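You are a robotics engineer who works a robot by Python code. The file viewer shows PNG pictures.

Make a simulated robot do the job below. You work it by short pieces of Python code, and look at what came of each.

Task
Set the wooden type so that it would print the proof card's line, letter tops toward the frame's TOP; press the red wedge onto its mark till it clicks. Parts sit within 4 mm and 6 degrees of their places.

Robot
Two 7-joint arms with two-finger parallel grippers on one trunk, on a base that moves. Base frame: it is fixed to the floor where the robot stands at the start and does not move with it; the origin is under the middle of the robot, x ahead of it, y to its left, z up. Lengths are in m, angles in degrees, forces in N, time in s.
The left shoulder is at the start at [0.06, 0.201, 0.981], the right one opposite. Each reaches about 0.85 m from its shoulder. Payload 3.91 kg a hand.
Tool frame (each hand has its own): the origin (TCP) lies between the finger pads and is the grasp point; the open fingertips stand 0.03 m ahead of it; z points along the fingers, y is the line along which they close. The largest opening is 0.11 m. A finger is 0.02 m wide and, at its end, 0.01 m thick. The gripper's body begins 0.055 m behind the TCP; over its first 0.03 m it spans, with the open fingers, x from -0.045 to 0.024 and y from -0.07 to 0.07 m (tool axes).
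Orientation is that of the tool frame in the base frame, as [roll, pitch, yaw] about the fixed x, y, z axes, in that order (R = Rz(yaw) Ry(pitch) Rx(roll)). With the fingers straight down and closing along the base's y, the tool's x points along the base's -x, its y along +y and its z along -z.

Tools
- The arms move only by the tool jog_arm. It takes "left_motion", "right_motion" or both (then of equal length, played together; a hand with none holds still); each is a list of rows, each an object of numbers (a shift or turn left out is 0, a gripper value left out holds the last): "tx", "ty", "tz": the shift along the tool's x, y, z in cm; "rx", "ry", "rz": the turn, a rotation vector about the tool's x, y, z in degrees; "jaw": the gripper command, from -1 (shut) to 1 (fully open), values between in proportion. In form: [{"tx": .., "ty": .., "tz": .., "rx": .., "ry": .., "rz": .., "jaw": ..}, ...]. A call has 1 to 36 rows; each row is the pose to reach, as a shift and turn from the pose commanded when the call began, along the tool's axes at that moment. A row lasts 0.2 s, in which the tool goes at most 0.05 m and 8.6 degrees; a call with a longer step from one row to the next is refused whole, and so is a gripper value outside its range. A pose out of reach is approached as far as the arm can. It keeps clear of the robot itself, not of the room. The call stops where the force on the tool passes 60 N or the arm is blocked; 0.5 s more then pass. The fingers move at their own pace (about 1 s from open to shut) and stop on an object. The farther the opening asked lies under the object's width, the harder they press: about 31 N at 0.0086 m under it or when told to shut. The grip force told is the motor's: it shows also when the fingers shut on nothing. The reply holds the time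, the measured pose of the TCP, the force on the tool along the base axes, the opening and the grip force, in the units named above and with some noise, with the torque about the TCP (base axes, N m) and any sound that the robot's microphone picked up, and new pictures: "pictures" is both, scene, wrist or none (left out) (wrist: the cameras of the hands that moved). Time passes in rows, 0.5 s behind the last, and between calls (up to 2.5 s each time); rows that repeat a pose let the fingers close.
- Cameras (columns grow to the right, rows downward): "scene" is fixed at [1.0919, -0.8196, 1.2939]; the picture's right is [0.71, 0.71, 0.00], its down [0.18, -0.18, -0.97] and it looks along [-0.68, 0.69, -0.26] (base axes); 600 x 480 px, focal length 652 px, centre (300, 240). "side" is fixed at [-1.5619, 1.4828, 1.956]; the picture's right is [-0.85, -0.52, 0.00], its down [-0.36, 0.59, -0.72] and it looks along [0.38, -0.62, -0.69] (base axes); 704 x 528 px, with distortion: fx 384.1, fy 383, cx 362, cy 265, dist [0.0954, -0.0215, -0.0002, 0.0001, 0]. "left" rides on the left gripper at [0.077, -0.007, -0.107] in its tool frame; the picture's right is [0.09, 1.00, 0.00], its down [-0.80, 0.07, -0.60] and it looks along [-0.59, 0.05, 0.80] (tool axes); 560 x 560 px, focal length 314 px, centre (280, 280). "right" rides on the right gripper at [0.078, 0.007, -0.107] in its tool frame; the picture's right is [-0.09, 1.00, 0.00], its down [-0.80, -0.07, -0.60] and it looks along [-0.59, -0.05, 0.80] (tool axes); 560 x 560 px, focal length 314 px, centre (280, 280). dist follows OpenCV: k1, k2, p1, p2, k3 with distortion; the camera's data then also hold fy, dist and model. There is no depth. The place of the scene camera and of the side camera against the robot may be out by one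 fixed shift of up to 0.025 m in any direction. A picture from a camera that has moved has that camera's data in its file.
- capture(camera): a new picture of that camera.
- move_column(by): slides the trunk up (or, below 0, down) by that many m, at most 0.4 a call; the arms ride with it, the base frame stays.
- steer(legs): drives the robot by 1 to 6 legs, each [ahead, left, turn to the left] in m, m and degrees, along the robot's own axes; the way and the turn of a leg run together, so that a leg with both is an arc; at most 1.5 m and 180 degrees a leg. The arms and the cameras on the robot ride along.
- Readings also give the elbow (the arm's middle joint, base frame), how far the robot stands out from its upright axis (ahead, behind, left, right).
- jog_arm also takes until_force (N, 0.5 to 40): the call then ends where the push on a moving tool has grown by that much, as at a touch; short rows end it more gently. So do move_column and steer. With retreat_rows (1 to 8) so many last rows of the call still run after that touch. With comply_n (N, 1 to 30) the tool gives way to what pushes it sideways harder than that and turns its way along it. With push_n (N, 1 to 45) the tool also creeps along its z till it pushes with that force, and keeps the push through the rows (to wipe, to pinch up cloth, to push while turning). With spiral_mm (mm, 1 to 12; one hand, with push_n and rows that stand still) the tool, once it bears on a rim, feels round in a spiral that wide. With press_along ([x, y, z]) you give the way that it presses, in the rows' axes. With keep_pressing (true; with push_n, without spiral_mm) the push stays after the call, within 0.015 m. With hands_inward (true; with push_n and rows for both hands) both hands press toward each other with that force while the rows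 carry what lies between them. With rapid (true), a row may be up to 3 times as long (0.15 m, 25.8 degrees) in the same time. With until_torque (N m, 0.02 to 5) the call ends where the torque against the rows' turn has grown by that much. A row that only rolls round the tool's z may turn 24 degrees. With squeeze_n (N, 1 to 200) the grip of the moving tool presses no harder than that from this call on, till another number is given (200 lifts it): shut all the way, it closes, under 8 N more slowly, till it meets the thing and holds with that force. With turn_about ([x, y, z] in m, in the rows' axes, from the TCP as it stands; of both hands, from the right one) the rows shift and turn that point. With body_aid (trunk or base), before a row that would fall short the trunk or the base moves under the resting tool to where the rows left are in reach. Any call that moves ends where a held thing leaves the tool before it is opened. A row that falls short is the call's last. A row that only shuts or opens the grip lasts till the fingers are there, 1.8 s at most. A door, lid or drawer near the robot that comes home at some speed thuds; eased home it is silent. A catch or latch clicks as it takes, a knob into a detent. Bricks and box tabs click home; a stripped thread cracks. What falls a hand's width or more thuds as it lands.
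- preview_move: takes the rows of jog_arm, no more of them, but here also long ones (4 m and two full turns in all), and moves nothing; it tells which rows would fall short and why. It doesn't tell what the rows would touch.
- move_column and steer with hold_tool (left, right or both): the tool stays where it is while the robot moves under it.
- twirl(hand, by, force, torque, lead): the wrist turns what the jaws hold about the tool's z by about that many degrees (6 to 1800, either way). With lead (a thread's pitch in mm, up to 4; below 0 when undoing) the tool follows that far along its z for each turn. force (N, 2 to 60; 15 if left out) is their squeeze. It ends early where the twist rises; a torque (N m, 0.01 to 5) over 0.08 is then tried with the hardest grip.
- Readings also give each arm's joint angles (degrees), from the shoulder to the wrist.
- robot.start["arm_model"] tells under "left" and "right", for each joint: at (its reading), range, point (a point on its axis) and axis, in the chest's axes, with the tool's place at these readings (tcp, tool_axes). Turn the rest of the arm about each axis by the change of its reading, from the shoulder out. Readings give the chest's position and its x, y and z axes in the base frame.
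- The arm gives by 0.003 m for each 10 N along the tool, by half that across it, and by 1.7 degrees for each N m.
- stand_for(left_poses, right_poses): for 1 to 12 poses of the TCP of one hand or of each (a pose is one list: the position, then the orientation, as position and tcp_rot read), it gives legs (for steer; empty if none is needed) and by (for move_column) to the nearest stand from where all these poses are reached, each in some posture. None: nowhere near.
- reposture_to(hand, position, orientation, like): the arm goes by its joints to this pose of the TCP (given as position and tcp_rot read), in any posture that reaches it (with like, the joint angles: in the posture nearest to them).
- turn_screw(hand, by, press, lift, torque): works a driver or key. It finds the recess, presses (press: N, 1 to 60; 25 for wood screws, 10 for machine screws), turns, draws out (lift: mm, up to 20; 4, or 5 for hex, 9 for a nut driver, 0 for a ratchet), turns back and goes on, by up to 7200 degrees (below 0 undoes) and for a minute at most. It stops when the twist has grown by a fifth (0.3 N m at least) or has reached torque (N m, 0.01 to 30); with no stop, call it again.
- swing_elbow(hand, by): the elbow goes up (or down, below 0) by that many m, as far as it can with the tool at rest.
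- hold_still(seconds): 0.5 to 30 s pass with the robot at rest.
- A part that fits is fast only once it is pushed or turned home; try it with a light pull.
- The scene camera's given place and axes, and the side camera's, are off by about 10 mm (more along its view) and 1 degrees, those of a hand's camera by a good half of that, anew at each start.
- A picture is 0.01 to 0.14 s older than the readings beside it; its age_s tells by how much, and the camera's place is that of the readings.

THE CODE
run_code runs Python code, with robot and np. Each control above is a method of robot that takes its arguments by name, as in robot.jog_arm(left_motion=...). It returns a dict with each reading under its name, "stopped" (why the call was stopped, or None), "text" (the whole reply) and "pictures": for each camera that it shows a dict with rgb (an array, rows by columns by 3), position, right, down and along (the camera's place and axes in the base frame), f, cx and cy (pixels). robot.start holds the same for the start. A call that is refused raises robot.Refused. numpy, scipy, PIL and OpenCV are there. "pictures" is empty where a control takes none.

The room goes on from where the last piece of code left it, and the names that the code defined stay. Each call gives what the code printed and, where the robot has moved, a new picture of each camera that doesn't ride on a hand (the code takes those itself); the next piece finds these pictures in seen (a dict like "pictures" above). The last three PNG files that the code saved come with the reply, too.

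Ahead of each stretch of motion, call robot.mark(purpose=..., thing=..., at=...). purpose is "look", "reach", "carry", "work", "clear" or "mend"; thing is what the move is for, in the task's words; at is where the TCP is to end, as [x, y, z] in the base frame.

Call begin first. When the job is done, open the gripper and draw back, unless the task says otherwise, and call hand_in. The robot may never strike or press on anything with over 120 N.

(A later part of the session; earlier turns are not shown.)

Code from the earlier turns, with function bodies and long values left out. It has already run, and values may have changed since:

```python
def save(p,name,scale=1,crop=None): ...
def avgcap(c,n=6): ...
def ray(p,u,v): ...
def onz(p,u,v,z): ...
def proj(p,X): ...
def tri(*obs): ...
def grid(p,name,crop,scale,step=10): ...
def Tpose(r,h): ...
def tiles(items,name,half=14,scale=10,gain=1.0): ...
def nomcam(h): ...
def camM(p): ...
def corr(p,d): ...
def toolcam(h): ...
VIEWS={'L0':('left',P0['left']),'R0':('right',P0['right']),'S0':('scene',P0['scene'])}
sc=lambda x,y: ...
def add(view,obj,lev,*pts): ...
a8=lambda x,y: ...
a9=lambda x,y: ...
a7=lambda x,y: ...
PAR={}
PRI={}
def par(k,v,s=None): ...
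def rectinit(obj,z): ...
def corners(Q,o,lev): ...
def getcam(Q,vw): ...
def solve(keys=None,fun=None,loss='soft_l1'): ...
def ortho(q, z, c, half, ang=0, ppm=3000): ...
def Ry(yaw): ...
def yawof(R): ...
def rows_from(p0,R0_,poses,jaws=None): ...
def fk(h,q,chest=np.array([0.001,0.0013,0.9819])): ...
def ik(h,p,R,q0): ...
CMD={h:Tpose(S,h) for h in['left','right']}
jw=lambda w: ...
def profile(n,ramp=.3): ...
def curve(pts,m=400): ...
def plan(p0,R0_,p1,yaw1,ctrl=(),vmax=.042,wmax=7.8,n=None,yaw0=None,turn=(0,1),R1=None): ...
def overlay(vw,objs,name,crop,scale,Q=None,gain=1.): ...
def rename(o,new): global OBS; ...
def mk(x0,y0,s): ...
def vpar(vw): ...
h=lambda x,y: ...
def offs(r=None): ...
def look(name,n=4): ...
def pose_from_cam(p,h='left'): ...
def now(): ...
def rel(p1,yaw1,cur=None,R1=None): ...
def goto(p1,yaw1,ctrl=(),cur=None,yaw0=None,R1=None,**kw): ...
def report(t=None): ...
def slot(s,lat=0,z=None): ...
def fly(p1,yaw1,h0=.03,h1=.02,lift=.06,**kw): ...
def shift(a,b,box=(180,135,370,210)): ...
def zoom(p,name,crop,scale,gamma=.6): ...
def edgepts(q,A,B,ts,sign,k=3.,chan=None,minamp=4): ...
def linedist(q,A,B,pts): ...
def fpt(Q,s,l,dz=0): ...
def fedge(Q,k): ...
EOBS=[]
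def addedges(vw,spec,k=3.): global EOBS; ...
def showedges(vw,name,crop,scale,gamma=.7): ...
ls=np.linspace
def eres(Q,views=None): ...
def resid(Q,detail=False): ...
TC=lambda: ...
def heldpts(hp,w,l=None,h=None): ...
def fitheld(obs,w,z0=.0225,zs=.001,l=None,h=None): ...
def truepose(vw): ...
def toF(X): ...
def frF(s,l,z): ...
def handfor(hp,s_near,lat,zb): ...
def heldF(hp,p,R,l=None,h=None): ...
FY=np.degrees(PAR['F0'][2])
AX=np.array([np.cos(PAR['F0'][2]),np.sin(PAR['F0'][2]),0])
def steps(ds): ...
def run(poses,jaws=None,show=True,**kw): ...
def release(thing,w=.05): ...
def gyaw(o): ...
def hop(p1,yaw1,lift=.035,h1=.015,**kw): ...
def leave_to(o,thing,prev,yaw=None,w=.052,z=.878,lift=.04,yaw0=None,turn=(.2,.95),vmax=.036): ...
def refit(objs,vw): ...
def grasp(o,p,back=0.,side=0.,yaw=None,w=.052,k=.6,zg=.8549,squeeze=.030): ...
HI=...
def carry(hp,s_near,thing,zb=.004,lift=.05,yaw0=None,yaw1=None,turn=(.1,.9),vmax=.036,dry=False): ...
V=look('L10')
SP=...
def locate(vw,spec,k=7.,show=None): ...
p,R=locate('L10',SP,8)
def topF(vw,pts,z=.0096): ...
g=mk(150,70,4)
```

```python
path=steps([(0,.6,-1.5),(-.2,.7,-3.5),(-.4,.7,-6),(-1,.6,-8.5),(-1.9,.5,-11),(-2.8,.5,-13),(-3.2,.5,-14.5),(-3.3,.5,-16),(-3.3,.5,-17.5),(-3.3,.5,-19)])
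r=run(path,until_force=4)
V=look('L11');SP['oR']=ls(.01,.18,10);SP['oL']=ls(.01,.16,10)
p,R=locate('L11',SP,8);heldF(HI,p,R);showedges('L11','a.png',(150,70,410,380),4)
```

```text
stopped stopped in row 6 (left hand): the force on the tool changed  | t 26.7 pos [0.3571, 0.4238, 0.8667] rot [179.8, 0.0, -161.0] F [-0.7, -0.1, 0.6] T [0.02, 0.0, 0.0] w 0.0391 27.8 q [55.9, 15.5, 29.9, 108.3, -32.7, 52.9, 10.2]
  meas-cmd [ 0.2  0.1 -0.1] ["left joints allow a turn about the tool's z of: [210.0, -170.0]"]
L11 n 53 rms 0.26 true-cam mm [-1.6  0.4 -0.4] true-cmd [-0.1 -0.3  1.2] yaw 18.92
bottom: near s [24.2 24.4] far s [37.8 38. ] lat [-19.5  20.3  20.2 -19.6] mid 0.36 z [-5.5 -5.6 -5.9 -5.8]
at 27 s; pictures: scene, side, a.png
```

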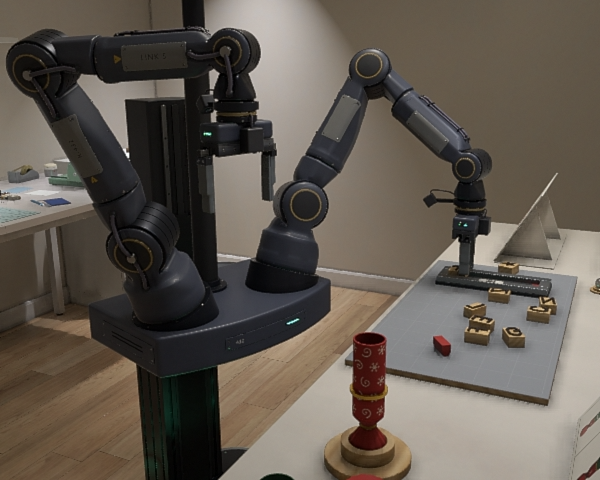

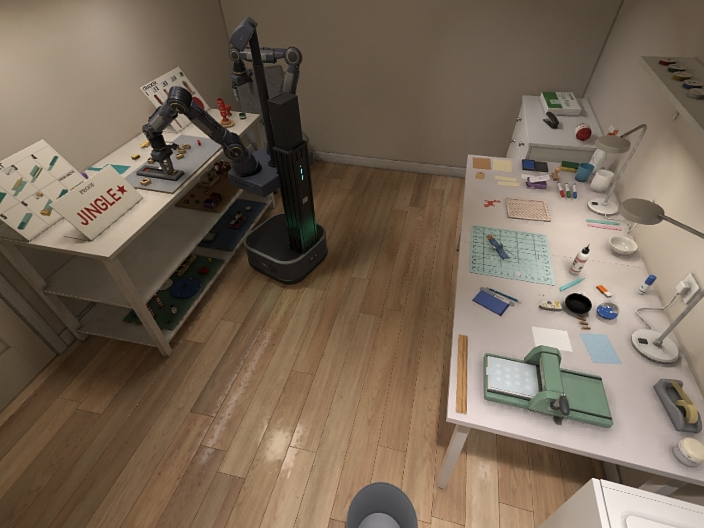

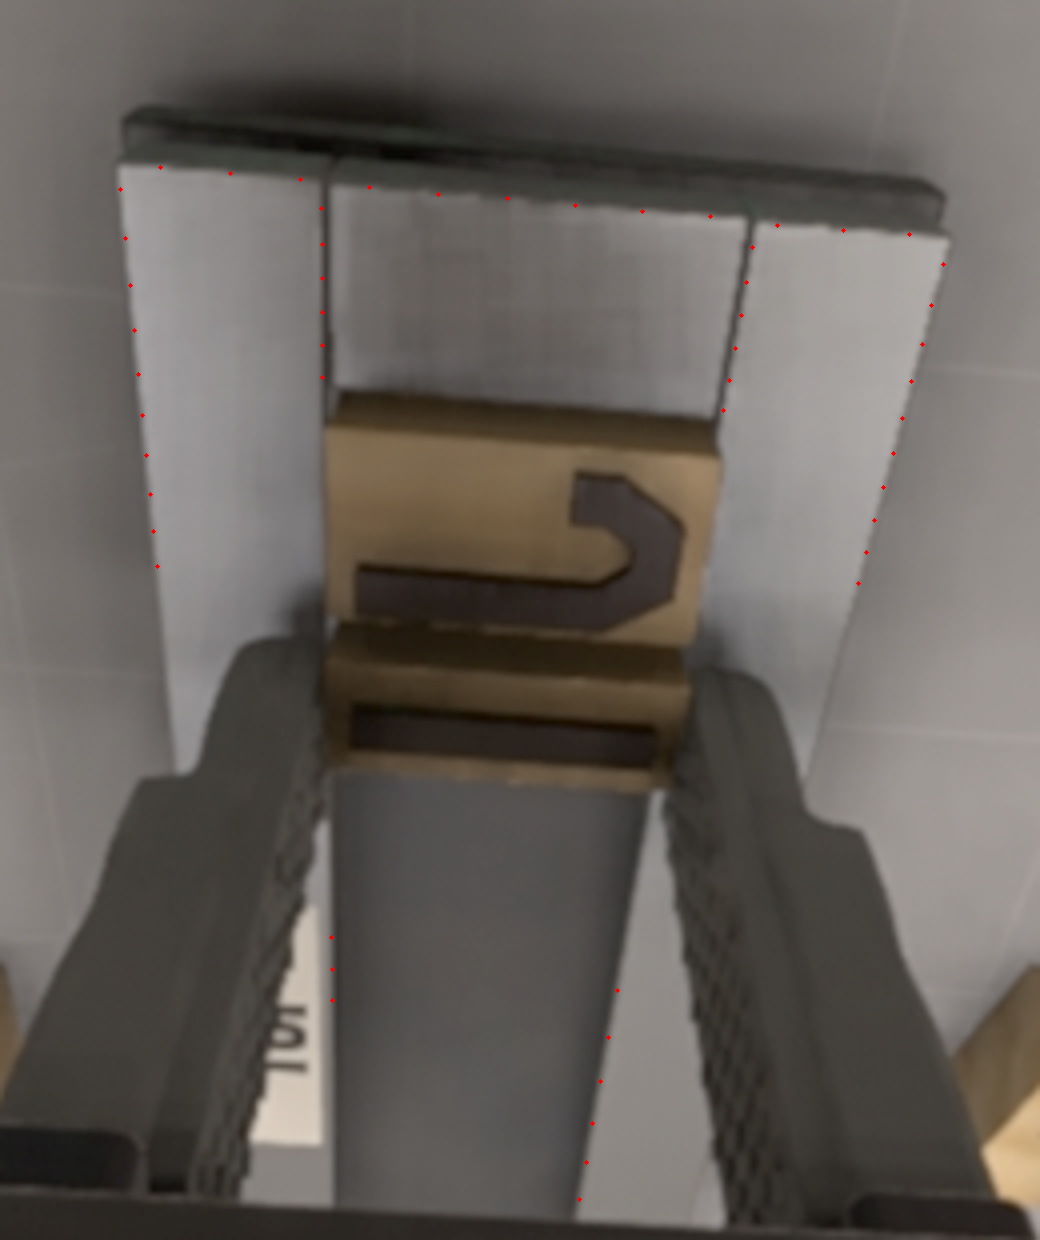

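```python
path=steps([(-.7,-.2,-1.3),(-1.5,-.3,-2.6),(-2.2,-.3,-3.8),(-2.6,-.3,-4.8),(-2.7,-.3,-5.6),(-2.7,-.3,-5.6)])
r=run(path,until_force=9)
V=look('L12')
p,R=locate('L12',SP,8);heldF(HI,p,R);showedges('L12','a.png',(150,70,410,380),4)
```

```text
stopped  | t 28.1 pos [0.3551, 0.4217, 0.864] rot [179.9, 0.0, -161.0] F [-0.2, 0.8, 4.9] T [-0.01, 0.02, 0.01] w 0.0391 27.9 q [56.1, 15.5, 29.6, 109.1, -32.8, 52.0, 10.3]
  meas-cmd [ 0.7 -0.8  2.8] ["left joints allow a turn about the tool's z of: [210.0, -170.0]"]
L12 n 50 rms 0.3 true-cam mm [-1.6 -0.4  0. ] true-cmd [-0.7 -0.2  2.9] yaw 18.89
bottom: near s [20.9 21.1] far s [34.5 34.7] lat [-19.5  20.4  20.3 -19.5] mid 0.41 z [-9.4 -9.5 -9.7 -9.7]
at 28 s; pictures: scene, side, a.png
```

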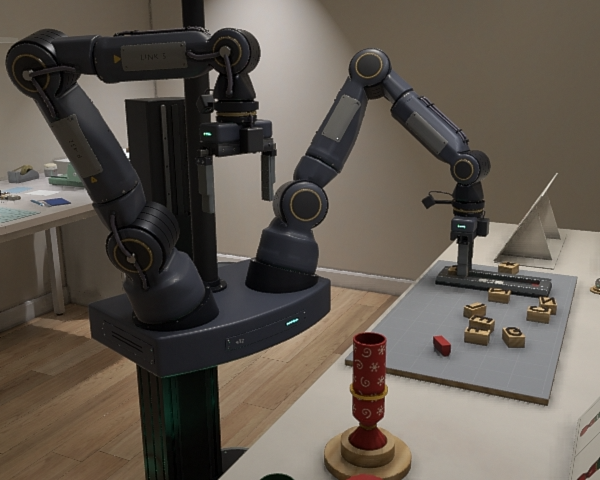

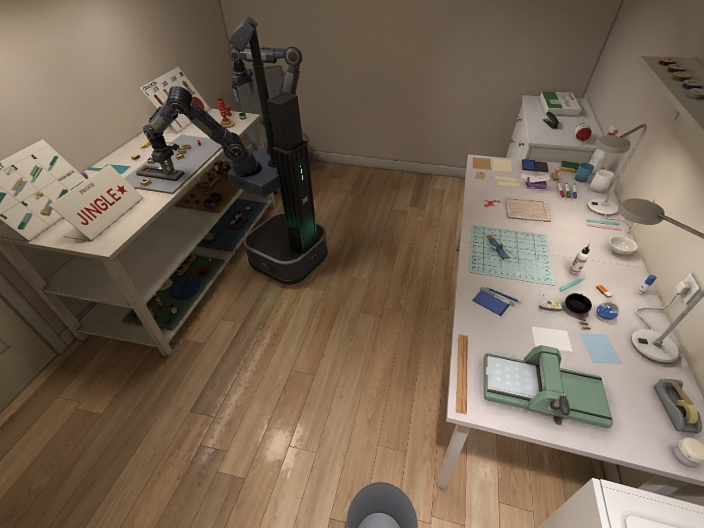

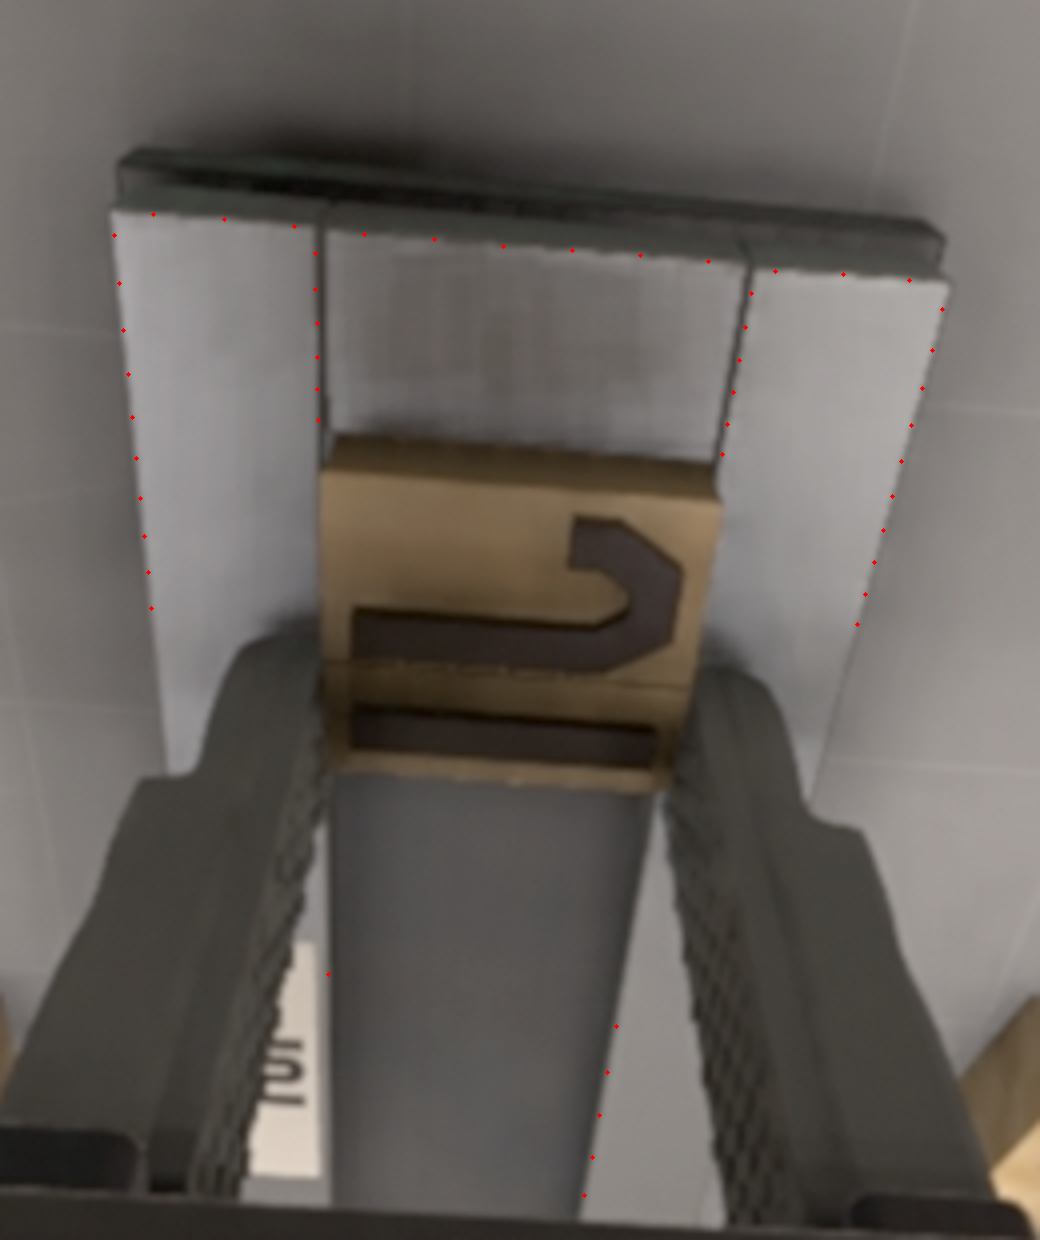

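```python
CMD['left']=(CMD['left'][0]+[-.0003,0,.001],CMD['left'][1])
print(gyaw('N'))
r=leave_to('N','the N type block','the I type block',w=.049,lift=.045);report()
V=look('L13');overlay('L13',['N','C','Z'],'a.png',(110,150,400,330),5,gain=1.4);save(V,'b.png',2)
```

```text
29.825988138076355
stopped  | t 29.6 pos [0.355, 0.4217, 0.8636] rot [179.8, 0.0, -161.0] F [-0.1, 0.5, -0.3] T [0.0, 0.02, -0.02] w 0.0499 0.0 q [56.0, 15.5, 29.5, 109.2, -32.9, 52.0, 10.3]
  meas-cmd [ 0.9 -0.8  1.4] ["left joints allow a turn about the tool's z of: [210.0, -170.0]"]
stopped  | t 31.8 pos [0.5654, 0.3812, 0.8785] rot [-179.9, -0.1, -150.2] F [-0.4, -0.6, 0.2] T [0.01, 0.01, 0.03] w 0.049 0.1 q [29.2, 43.9, 26.9, 66.2, -39.8, 73.7, 31.8]
  meas-cmd [0.4 0.3 0.5] ["left joints allow a turn about the tool's z of: [210.0, -150.0]"]
now [0.5658 0.3811 0.8774] [-179.92   -0.14 -150.41] yaw 29.59 -cmd [ 0.8  0.2 -0.6]
at 32 s; pictures: scene, side, a.png, b.png
```

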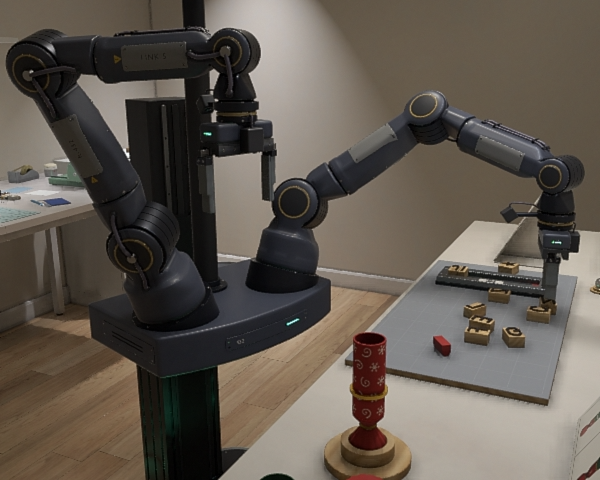

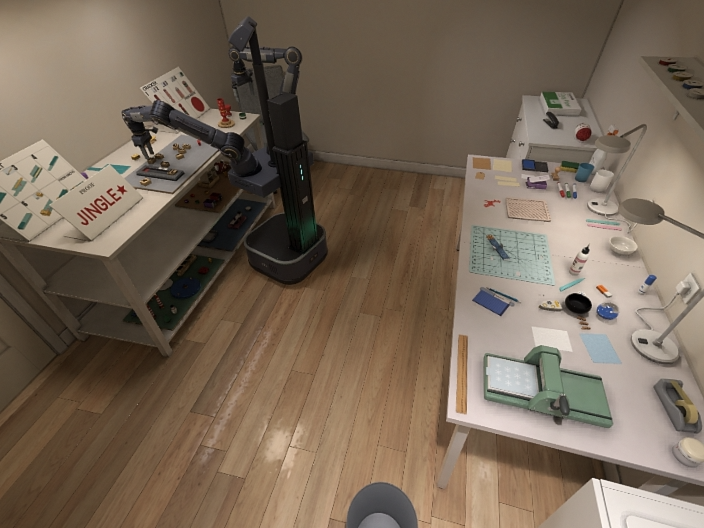

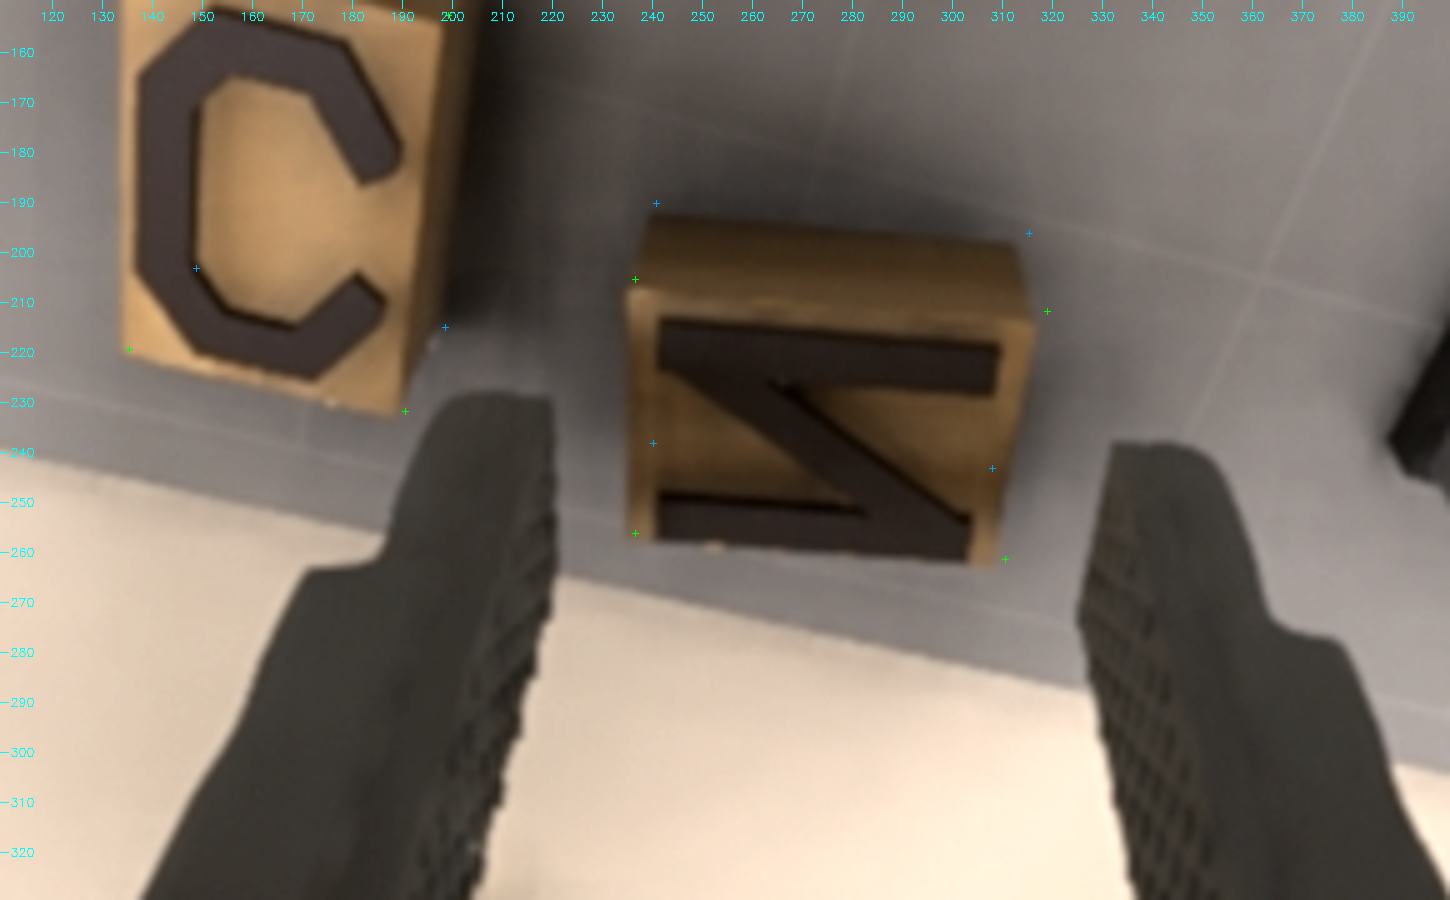

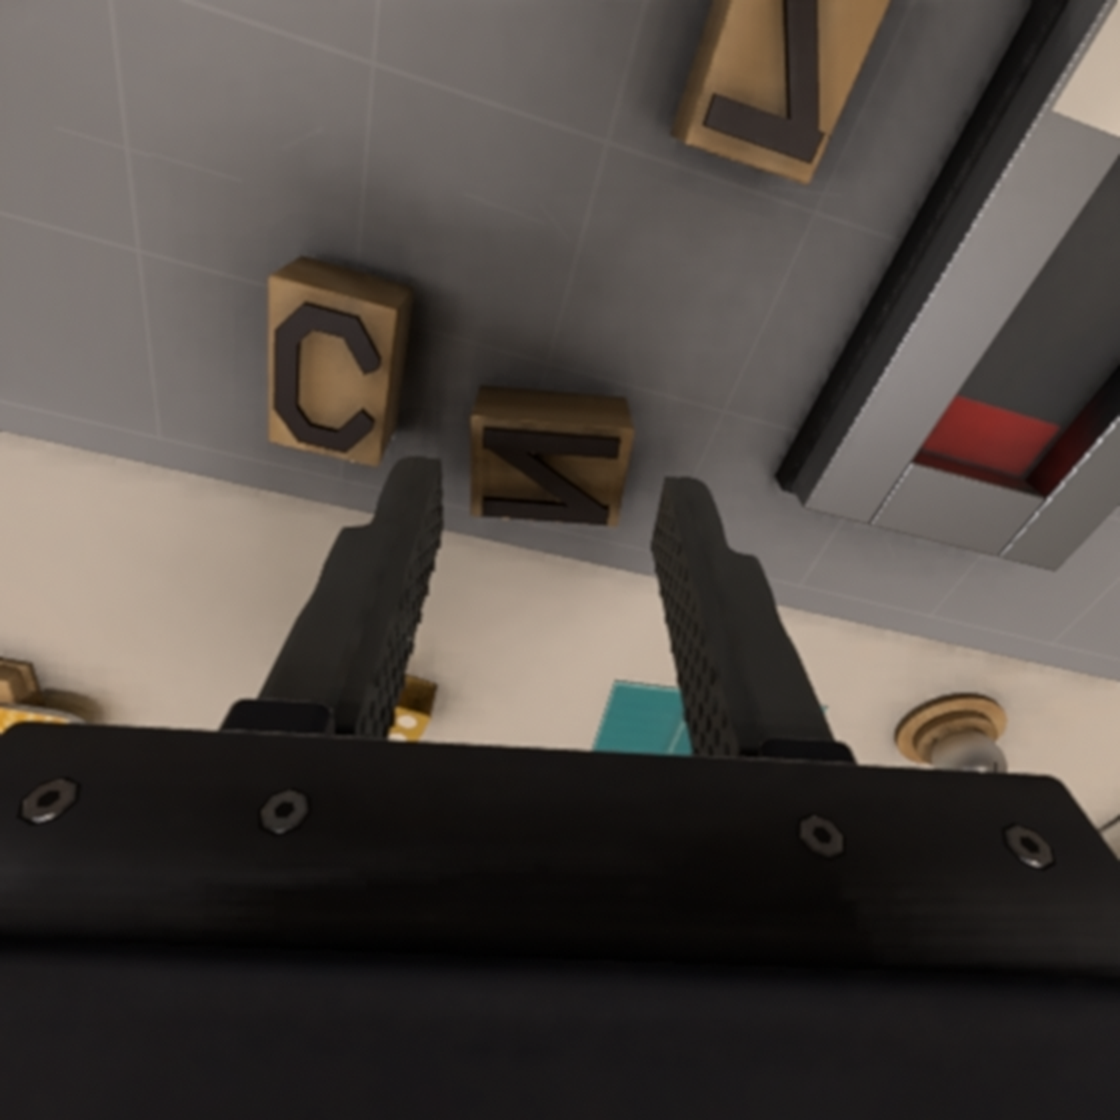

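```python
g=mk(110,150,5)
add('L13','N','t',g(626,290),g(1036,321),g(994,567),g(627,539));add('L13','N','b',g(651,211),g(1015,243))
add('L13','C','t',g(120,353),g(399,420),g(444,24),(133.8,138.5));
add('L13','Z','t',(342.5,70.5),(404,91))
p,R=refit(['N','C','Z'],'L13')
Rg=Ry(gyaw('N'));cN=np.r_[PAR['N'][:2],0];print('C corners in grasp frame',((corners(PAR,'C','t')-cN)@Rg*1000)[:,:2].round(1))
r=grasp('N',p,side=.0007,w=.049)
V=look('L14');zoom(V,'a.png',(200,190,350,300),8)
```

```text
{'N': array([  0.5654,   0.3808, 119.6642,   0.0288]), 'C': array([ 0.5739,  0.325 , 19.3075,  0.0271]), 'Z': array([ 0.4688,  0.3679, 19.5367,  0.0258])} [('C', 't', array([-0.2, -1.2]))]
true [0.5648 0.3813 0.8776] true-cmd [-0.2  0.4 -0.4] yaw 29.6
C corners in grasp frame [[ -1.8 -43. ]
 [  3.  -69.7]
 [ 42.2 -62.5]
 [ 37.4 -35.9]]
stopped  | t 33.9 pos [0.5662, 0.3812, 0.8542] rot [-179.9, -0.1, -150.2] F [-0.3, -0.4, 0.7] T [-0.01, 0.02, 0.0] w 0.0391 27.7 q [29.6, 45.4, 26.0, 67.3, -40.3, 70.9, 32.2]
  meas-cmd [ 1.  0. -1.] ["left joints allow a turn about the tool's z of: [210.0, -190.0]"]
read-tgt [ 1.2 -0.2 -0.7]
now [0.5651 0.3805 0.8553] [-179.88   -0.06 -150.37] yaw 29.63 -cmd [-0.1 -0.7  0.1] ('-tgt', array([ 0.1, -1. ,  0.4]))
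at 34 s; pictures: scene, side, a.png
```

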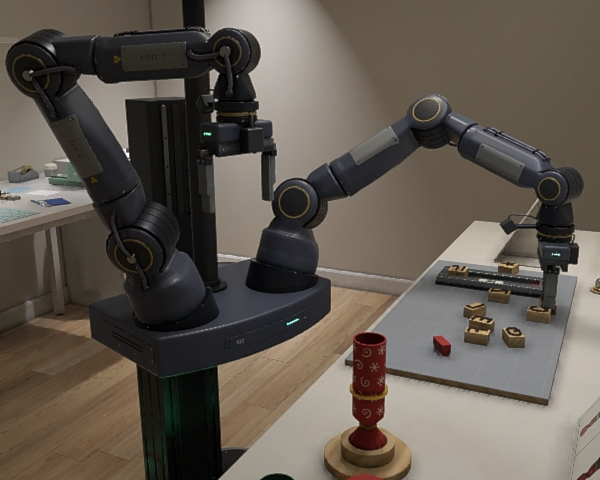

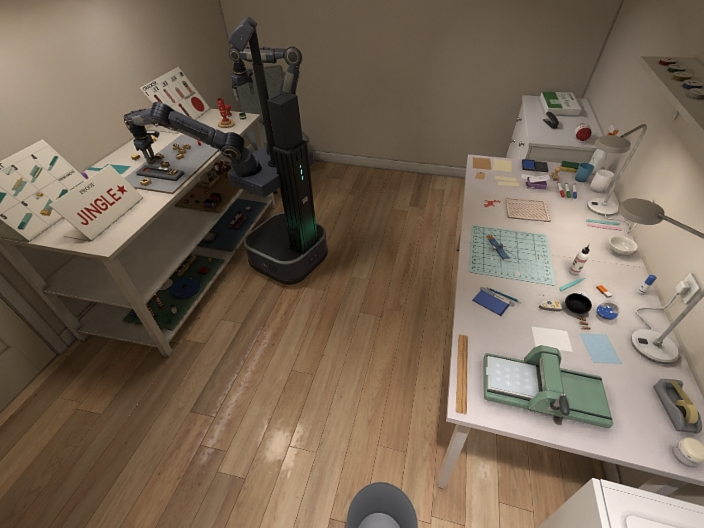

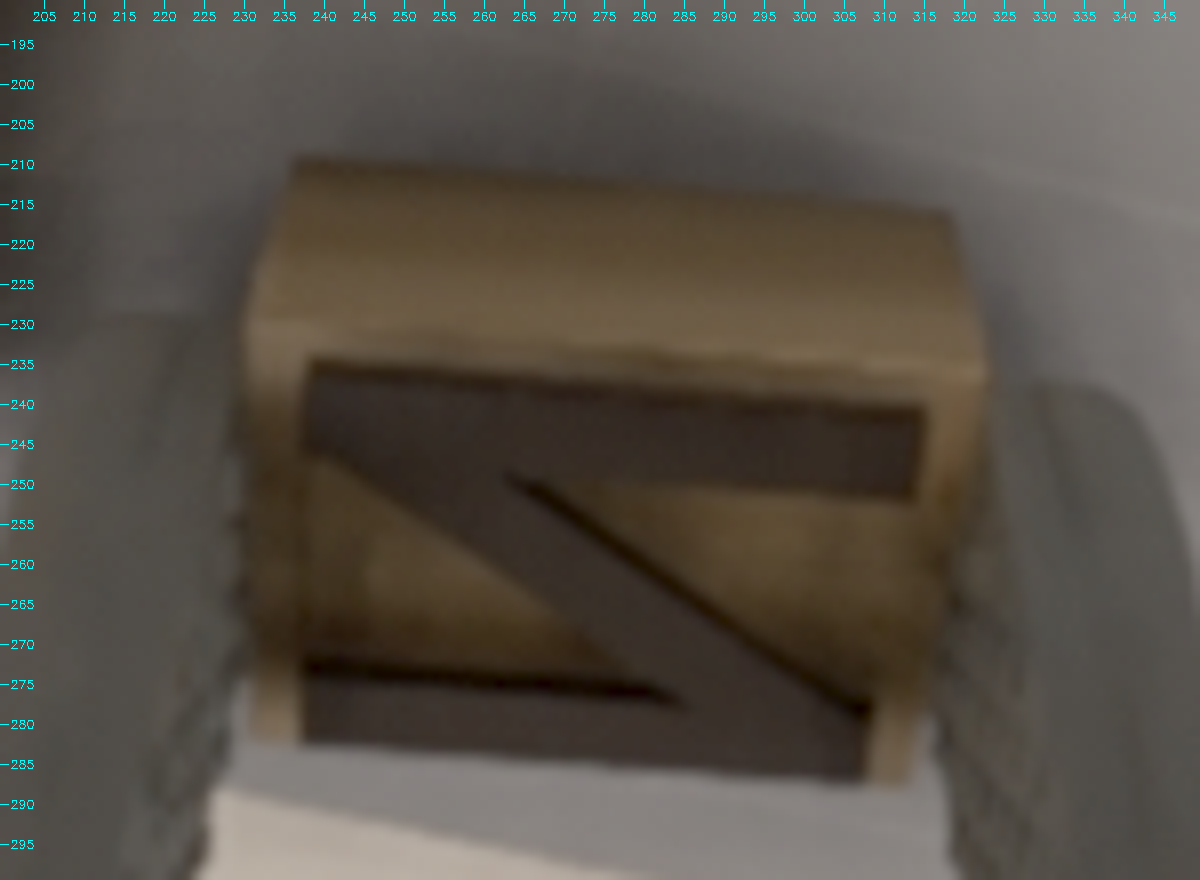

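```python
HN=fitheld({0:(229.9,229.5),1:(323.1,236.3),2:(313,288),3:(230.6,282.3),4:(236,209),5:(318.2,216)},PAR['N'][3],z0=.0222)
tp=carry(HN,.0347+.005,'the N type block')
V=look('L15')
def autospec(vw,s_filled):
    "frame edge samples that the hand does not hide"
    q=getcam(PAR,vw);lo=PAR['Fd'][3];li=PAR['Fd'][2];spec={}
    def vis(uv,inner):
        u,v=uv
        if not(8<u<552 and 8<v):return False
        if v<222+(u-230)*.07:return True
        return inner and 232<u<312 and 300<v<362
    for k in['iR','iL','oR','oL']:
        A,B=fedge(PAR,k);ts=[]
        for t in ls(.01,.99,70):
            s=-lo+2*lo*t+li;uv=proj(q,A+(B-A)*t)
            if k[0]=='i' and (-.008<s<s_filled+.045 or s>.165):continue
            if k=='iR' and .065<s<.125:continue
            if vis(uv,k[0]=='i') or (k=='iR' and 226<uv[0]<240 and 310<uv[1]<362):ts.append(t)
        if ts:spec[k]=ts
    A,B=fedge(PAR,'oN');ts=[t for t in ls(.05,.95,12) if vis(proj(q,A+(B-A)*t),False)]
    if ts:spec['oN']=ts
    return spec
p,R=locate('L15',autospec('L15',.035),8);heldF(HN,p,R);showedges('L15','a.png',(130,20,430,380),3)
```

```text
held mm [-0.35 -0.12 22.78] deg [-0.11  0.59 -0.03] w 28.72 res [ 0.2 -0.3 -0.1  0.1 -0.   0.   0.1  0.  -0.6  0.3  0.4 -0. ]
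stopped  | t 36.7 pos [0.3749, 0.4298, 0.877] rot [179.9, 0.1, -160.9] F [0.1, -0.4, 0.0] T [0.0, -0.02, -0.01] w 0.0391 28.1 q [54.5, 17.1, 29.9, 104.1, -32.3, 55.9, 10.0]
  meas-cmd [ 0.7  0.7 -0.4] ["left joints allow a turn about the tool's z of: [210.0, -170.0]"]
now [0.3747 0.4304 0.8751] [-179.99    0.05 -160.83] yaw 19.17 -cmd [ 0.5  1.3 -2.4] ('-tgt', array([ 0.5,  1.3, -2.4]))
L15 n 88 rms 0.22 true-cam mm [-0.2 -0.8  2. ] true-cmd [ 0.3  0.5 -0.3] yaw 19.11
bottom: near s [40.2 40.2] far s [68.9 68.9] lat [-19.6  20.3  20.3 -19.6] mid 0.36 z [3.7 3.8 3.6 3.5]
at 37 s; pictures: scene, side, a.png
```

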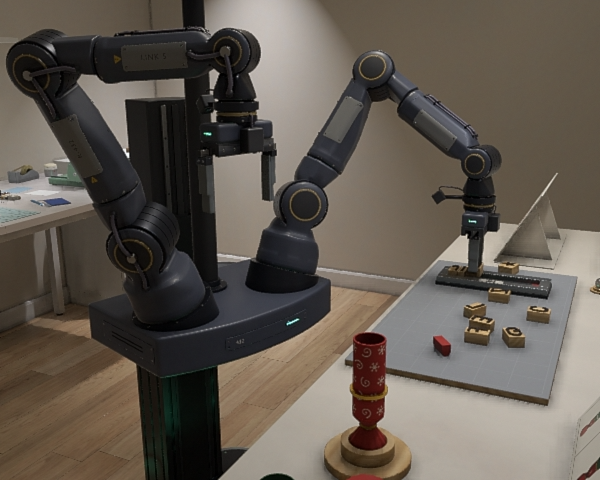

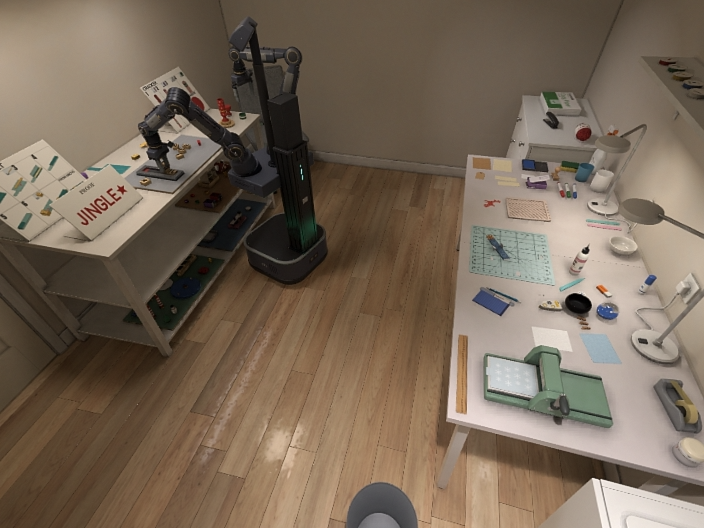

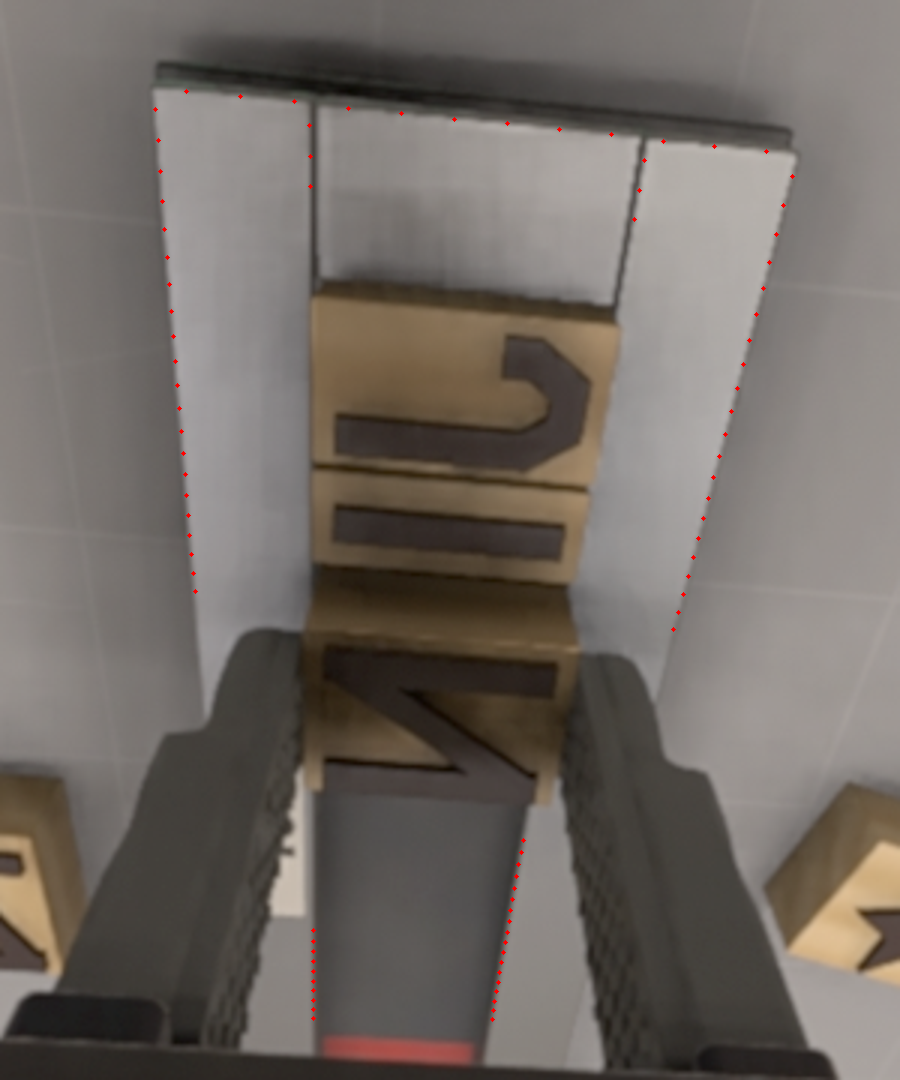

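```python
def insert(B,s_stop,extra=.6,lat_k=1.,zf=-9.7,F=9):
    s0=B[4:6,0].mean();l0=B[4:,1].mean();z0=B[4:,2].mean();ds=s_stop-extra-s0;dz=zf-.4-z0;dl=-l0*lat_k
    zs=[.1,.25,.42,.6,.75,.85,.92,.97,1,1];ss=[0,0,.05,.2,.42,.65,.85,.97,1,1]
    return run(steps([(ds*a,dl,dz*b) for a,b in zip(ss,zs)]),until_force=F)
B=heldF(HN,p,R)
r=insert(B,34.7)
V=look('L16');p,R=locate('L16',autospec('L16',.035),8);heldF(HN,p,R);showedges('L16','a.png',(130,20,430,380),3)
```

```text
bottom: near s [40.2 40.2] far s [68.9 68.9] lat [-19.6  20.3  20.3 -19.6] mid 0.36 z [3.7 3.8 3.6 3.5]
stopped  | t 38.9 pos [0.3708, 0.4264, 0.8639] rot [-180.0, 0.4, -160.9] F [4.6, 1.1, 1.4] T [0.01, -0.08, 0.02] w 0.0391 27.7 q [54.5, 17.5, 29.2, 106.1, -33.4, 53.1, 11.1]
  meas-cmd [ 2.3 -0.4  0.2] ["left joints allow a turn about the tool's z of: [210.0, -170.0]"]
L16 n 76 rms 0.25 true-cam mm [-1.5  0.6 -0.1] true-cmd [1.1 0.3 1.1] yaw 19.1
bottom: near s [35. 35.] far s [63.7 63.7] lat [-20.4  19.4  19.4 -20.4] mid -0.49 z [-8.6 -8.5 -8.6 -8.7]
at 39 s; pictures: scene, side, a.png
```

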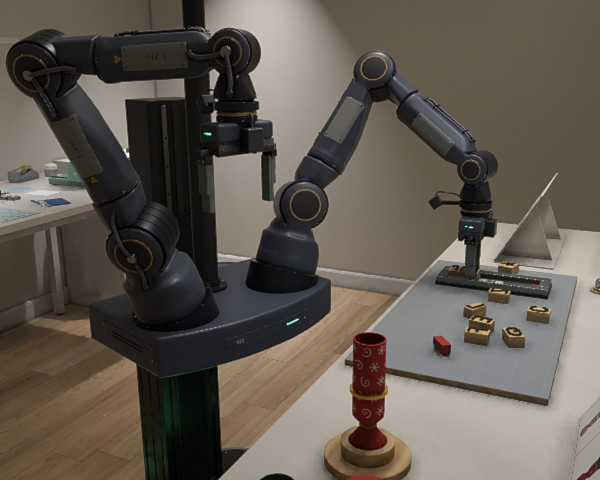

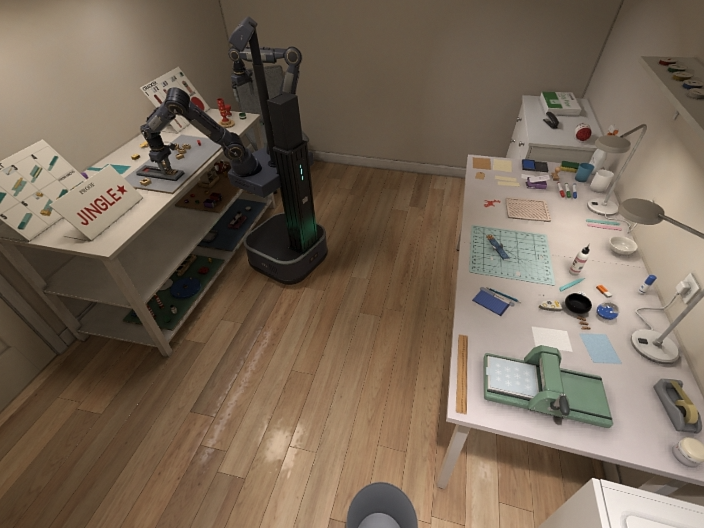

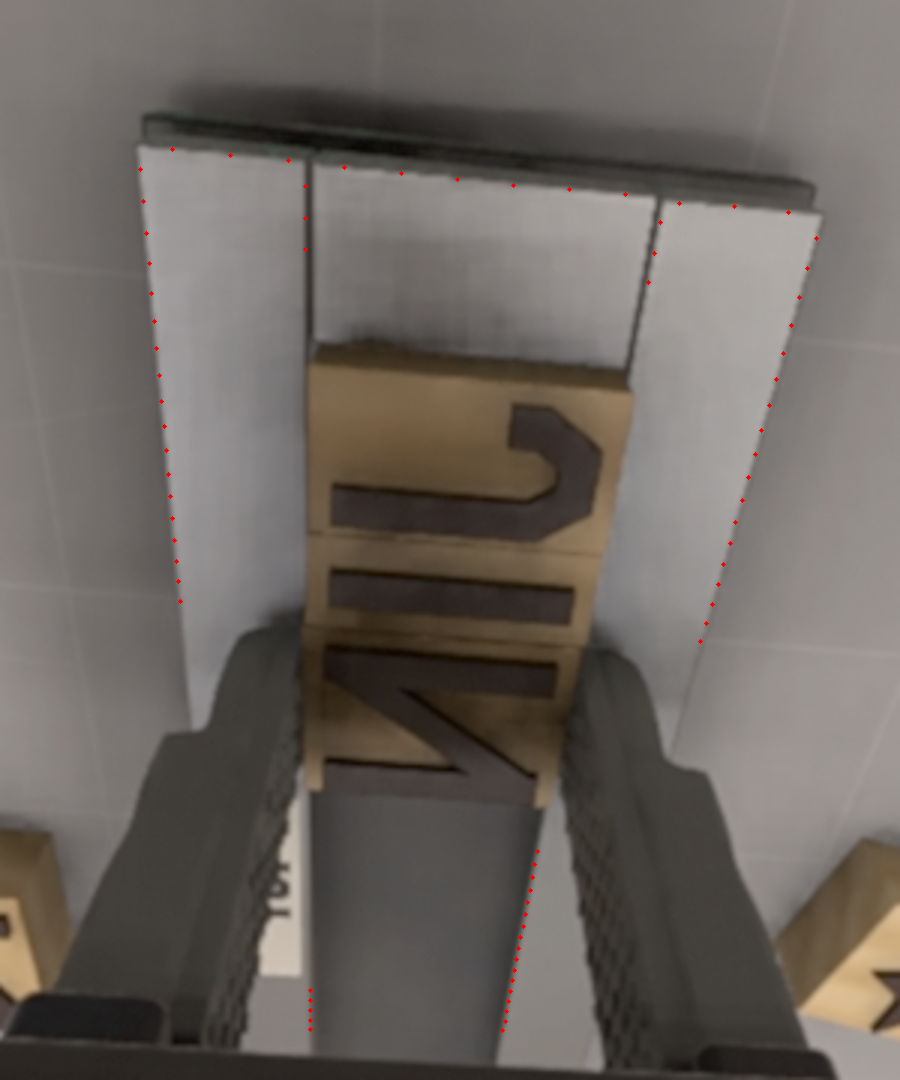

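```python
print(gyaw('G'))
r=leave_to('G','the G type block','the N type block',w=.052,lift=.045);report()
V=look('L17');overlay('L17',['G','E','F'],'a.png',(110,100,420,330),4,gain=1.4);save(V,'b.png',2)
```

```text
43.826365354729205
stopped  | t 40.1 pos [0.3704, 0.4274, 0.8644] rot [-180.0, 0.3, -160.9] F [0.2, -0.4, 0.2] T [0.01, 0.01, 0.0] w 0.0499 0.2 q [54.5, 17.5, 29.1, 106.0, -33.3, 53.3, 10.9]
  meas-cmd [1.9 0.6 0.7] ["left joints allow a turn about the tool's z of: [210.0, -170.0]"]
stopped  | t 43.3 pos [0.5911, 0.1929, 0.879] rot [-180.0, -0.1, -136.4] F [0.0, 0.3, -0.2] T [-0.01, 0.01, 0.05] w 0.0522 0.1 q [8.7, 49.8, 25.1, 67.8, -40.7, 73.5, 67.1]
  meas-cmd [-0. -1.  1.] ["left joints allow a turn about the tool's z of: [250.0, -150.0]"]
now [0.5916 0.1933 0.8766] [-179.94   -0.12 -136.54] yaw 43.46 -cmd [ 0.5 -0.6 -1.4]
at 43 s; pictures: scene, side, a.png, b.png
```

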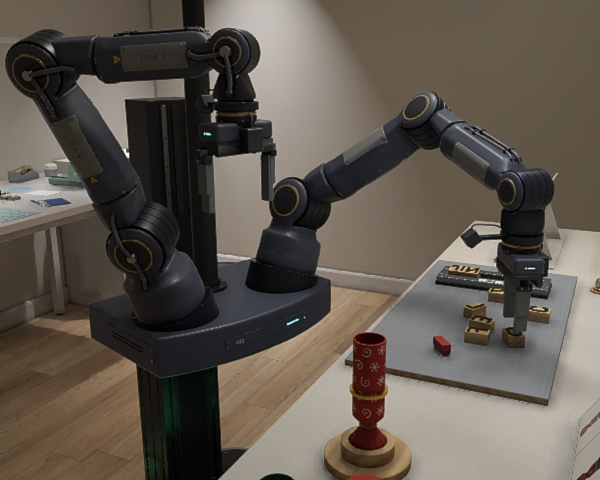

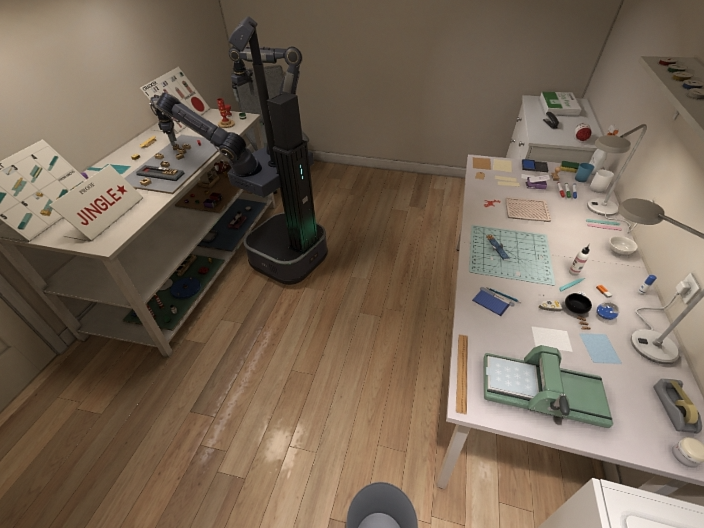

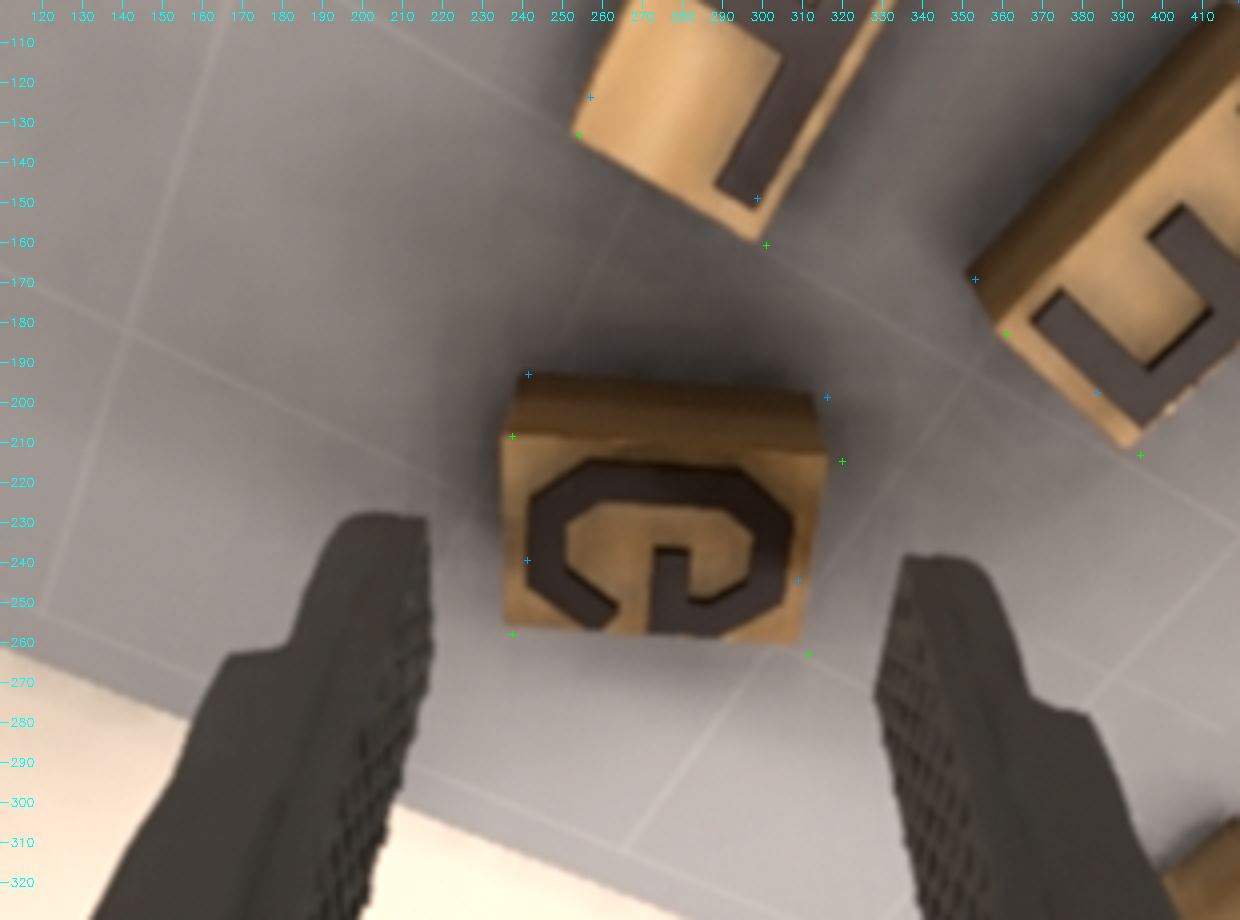

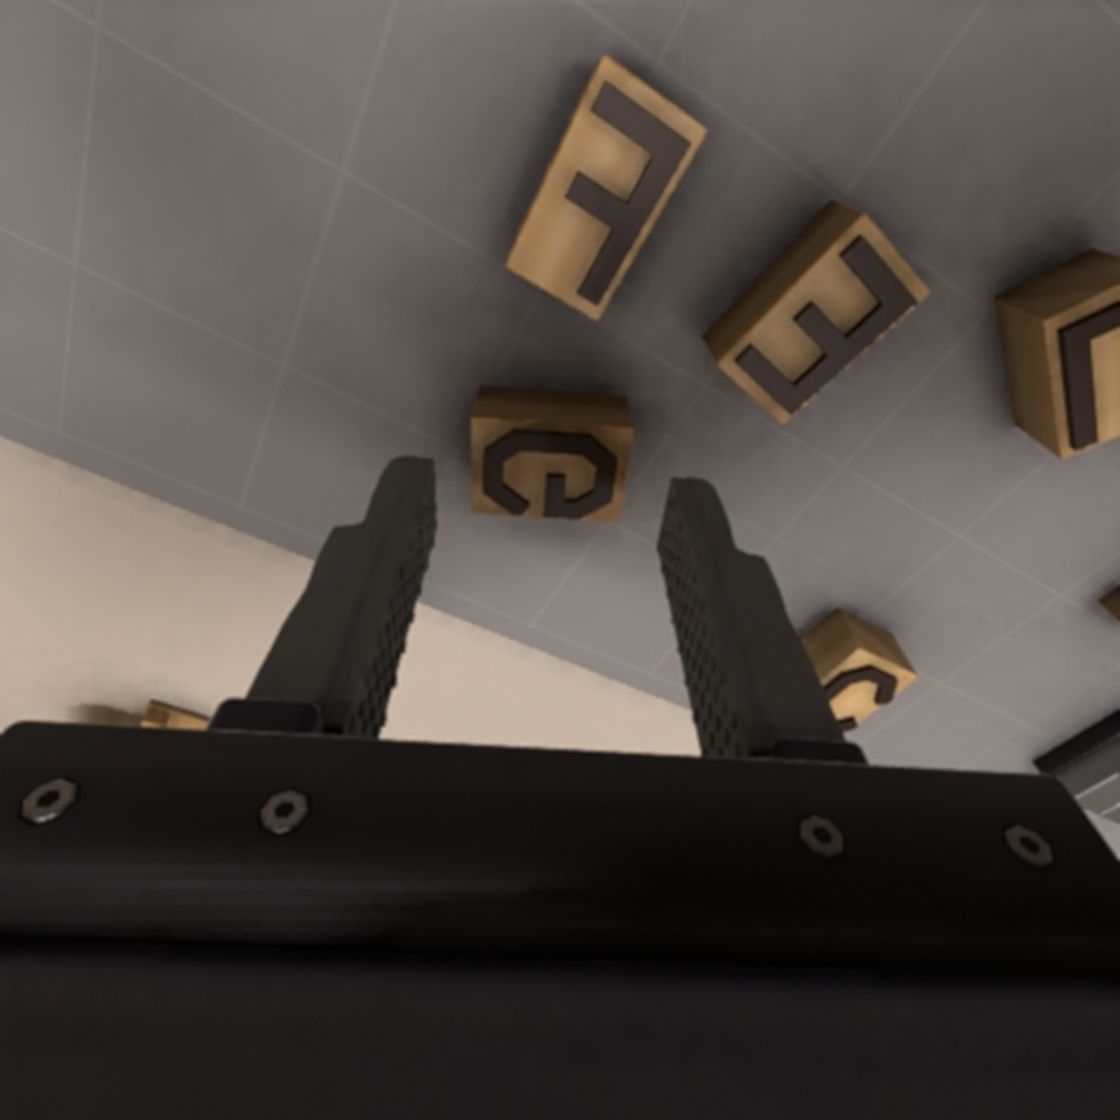

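```python
g=mk(110,100,4)
add('L17','G','t',g(500,432),g(829,455),g(799,646),g(503,625));add('L17','G','b',g(519,372),g(813,393))
add('L17','F','t',g(570,133),g(756,242),(301.3,27.5),(353.3,64.5));add('L17','E','t',g(996,328),g(1130,451),(464.8,145.8),(431,105.7));add('L17','E','b',g(963,272),(416,100))
def refit(objs,vw):
    PRI['v'+vw]=(np.zeros(6),np.array([.0012]*3+[.0015]*3))
    solve(list(objs)+['v'+vw]);print({o:np.r_[PAR[o][:2],np.degrees(PAR[o][2]),PAR[o][3]].round(4) for o in objs},[d[1:] for d in resid(PAR,True) if d[0]==vw and np.abs(d[-1]).max()>.9])
    p,R=truepose(vw);print('true',p,'true-cmd',((p-CMD['left'][0])*1000).round(1),'yaw',round(yawof(R),2));return p,R
p,R=refit(['G','E','F'],'L17')
r=grasp('G',p)
V=look('L18');zoom(V,'a.png',(200,190,350,300),8)
```

```text
{'G': array([  0.5912,   0.1937, 134.0421,   0.0279]), 'E': array([0.5219, 0.207 , 9.3763, 0.0239]), 'F': array([ 0.5428,  0.1554, 19.3279,  0.0228])} [('E', 't', array([1. , 0.1])), ('E', 'b', array([-0.9, -1. ]))]
true [0.5906 0.194  0.8784] true-cmd [-0.5  0.1  0.4] yaw 43.48
stopped  | t 45.1 pos [0.5913, 0.1944, 0.8551] rot [179.8, -0.1, -135.9] F [0.1, 0.0, 0.0] T [-0.02, 0.01, 0.02] w 0.0393 27.4 q [9.7, 51.8, 25.3, 68.5, -42.2, 71.4, 68.4]
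  meas-cmd [-0.2  0.7  0.4] ["left joints allow a turn about the tool's z of: [250.0, -150.0]"]
read-tgt [0.1 0.7 0.2]
now [0.5932 0.1936 0.8559] [ 179.85   -0.16 -135.92] yaw 44.08 -cmd [ 1.7 -0.   1.2] ('-tgt', array([ 2. , -0.1,  1. ]))
at 45 s; pictures: scene, side, a.png
```

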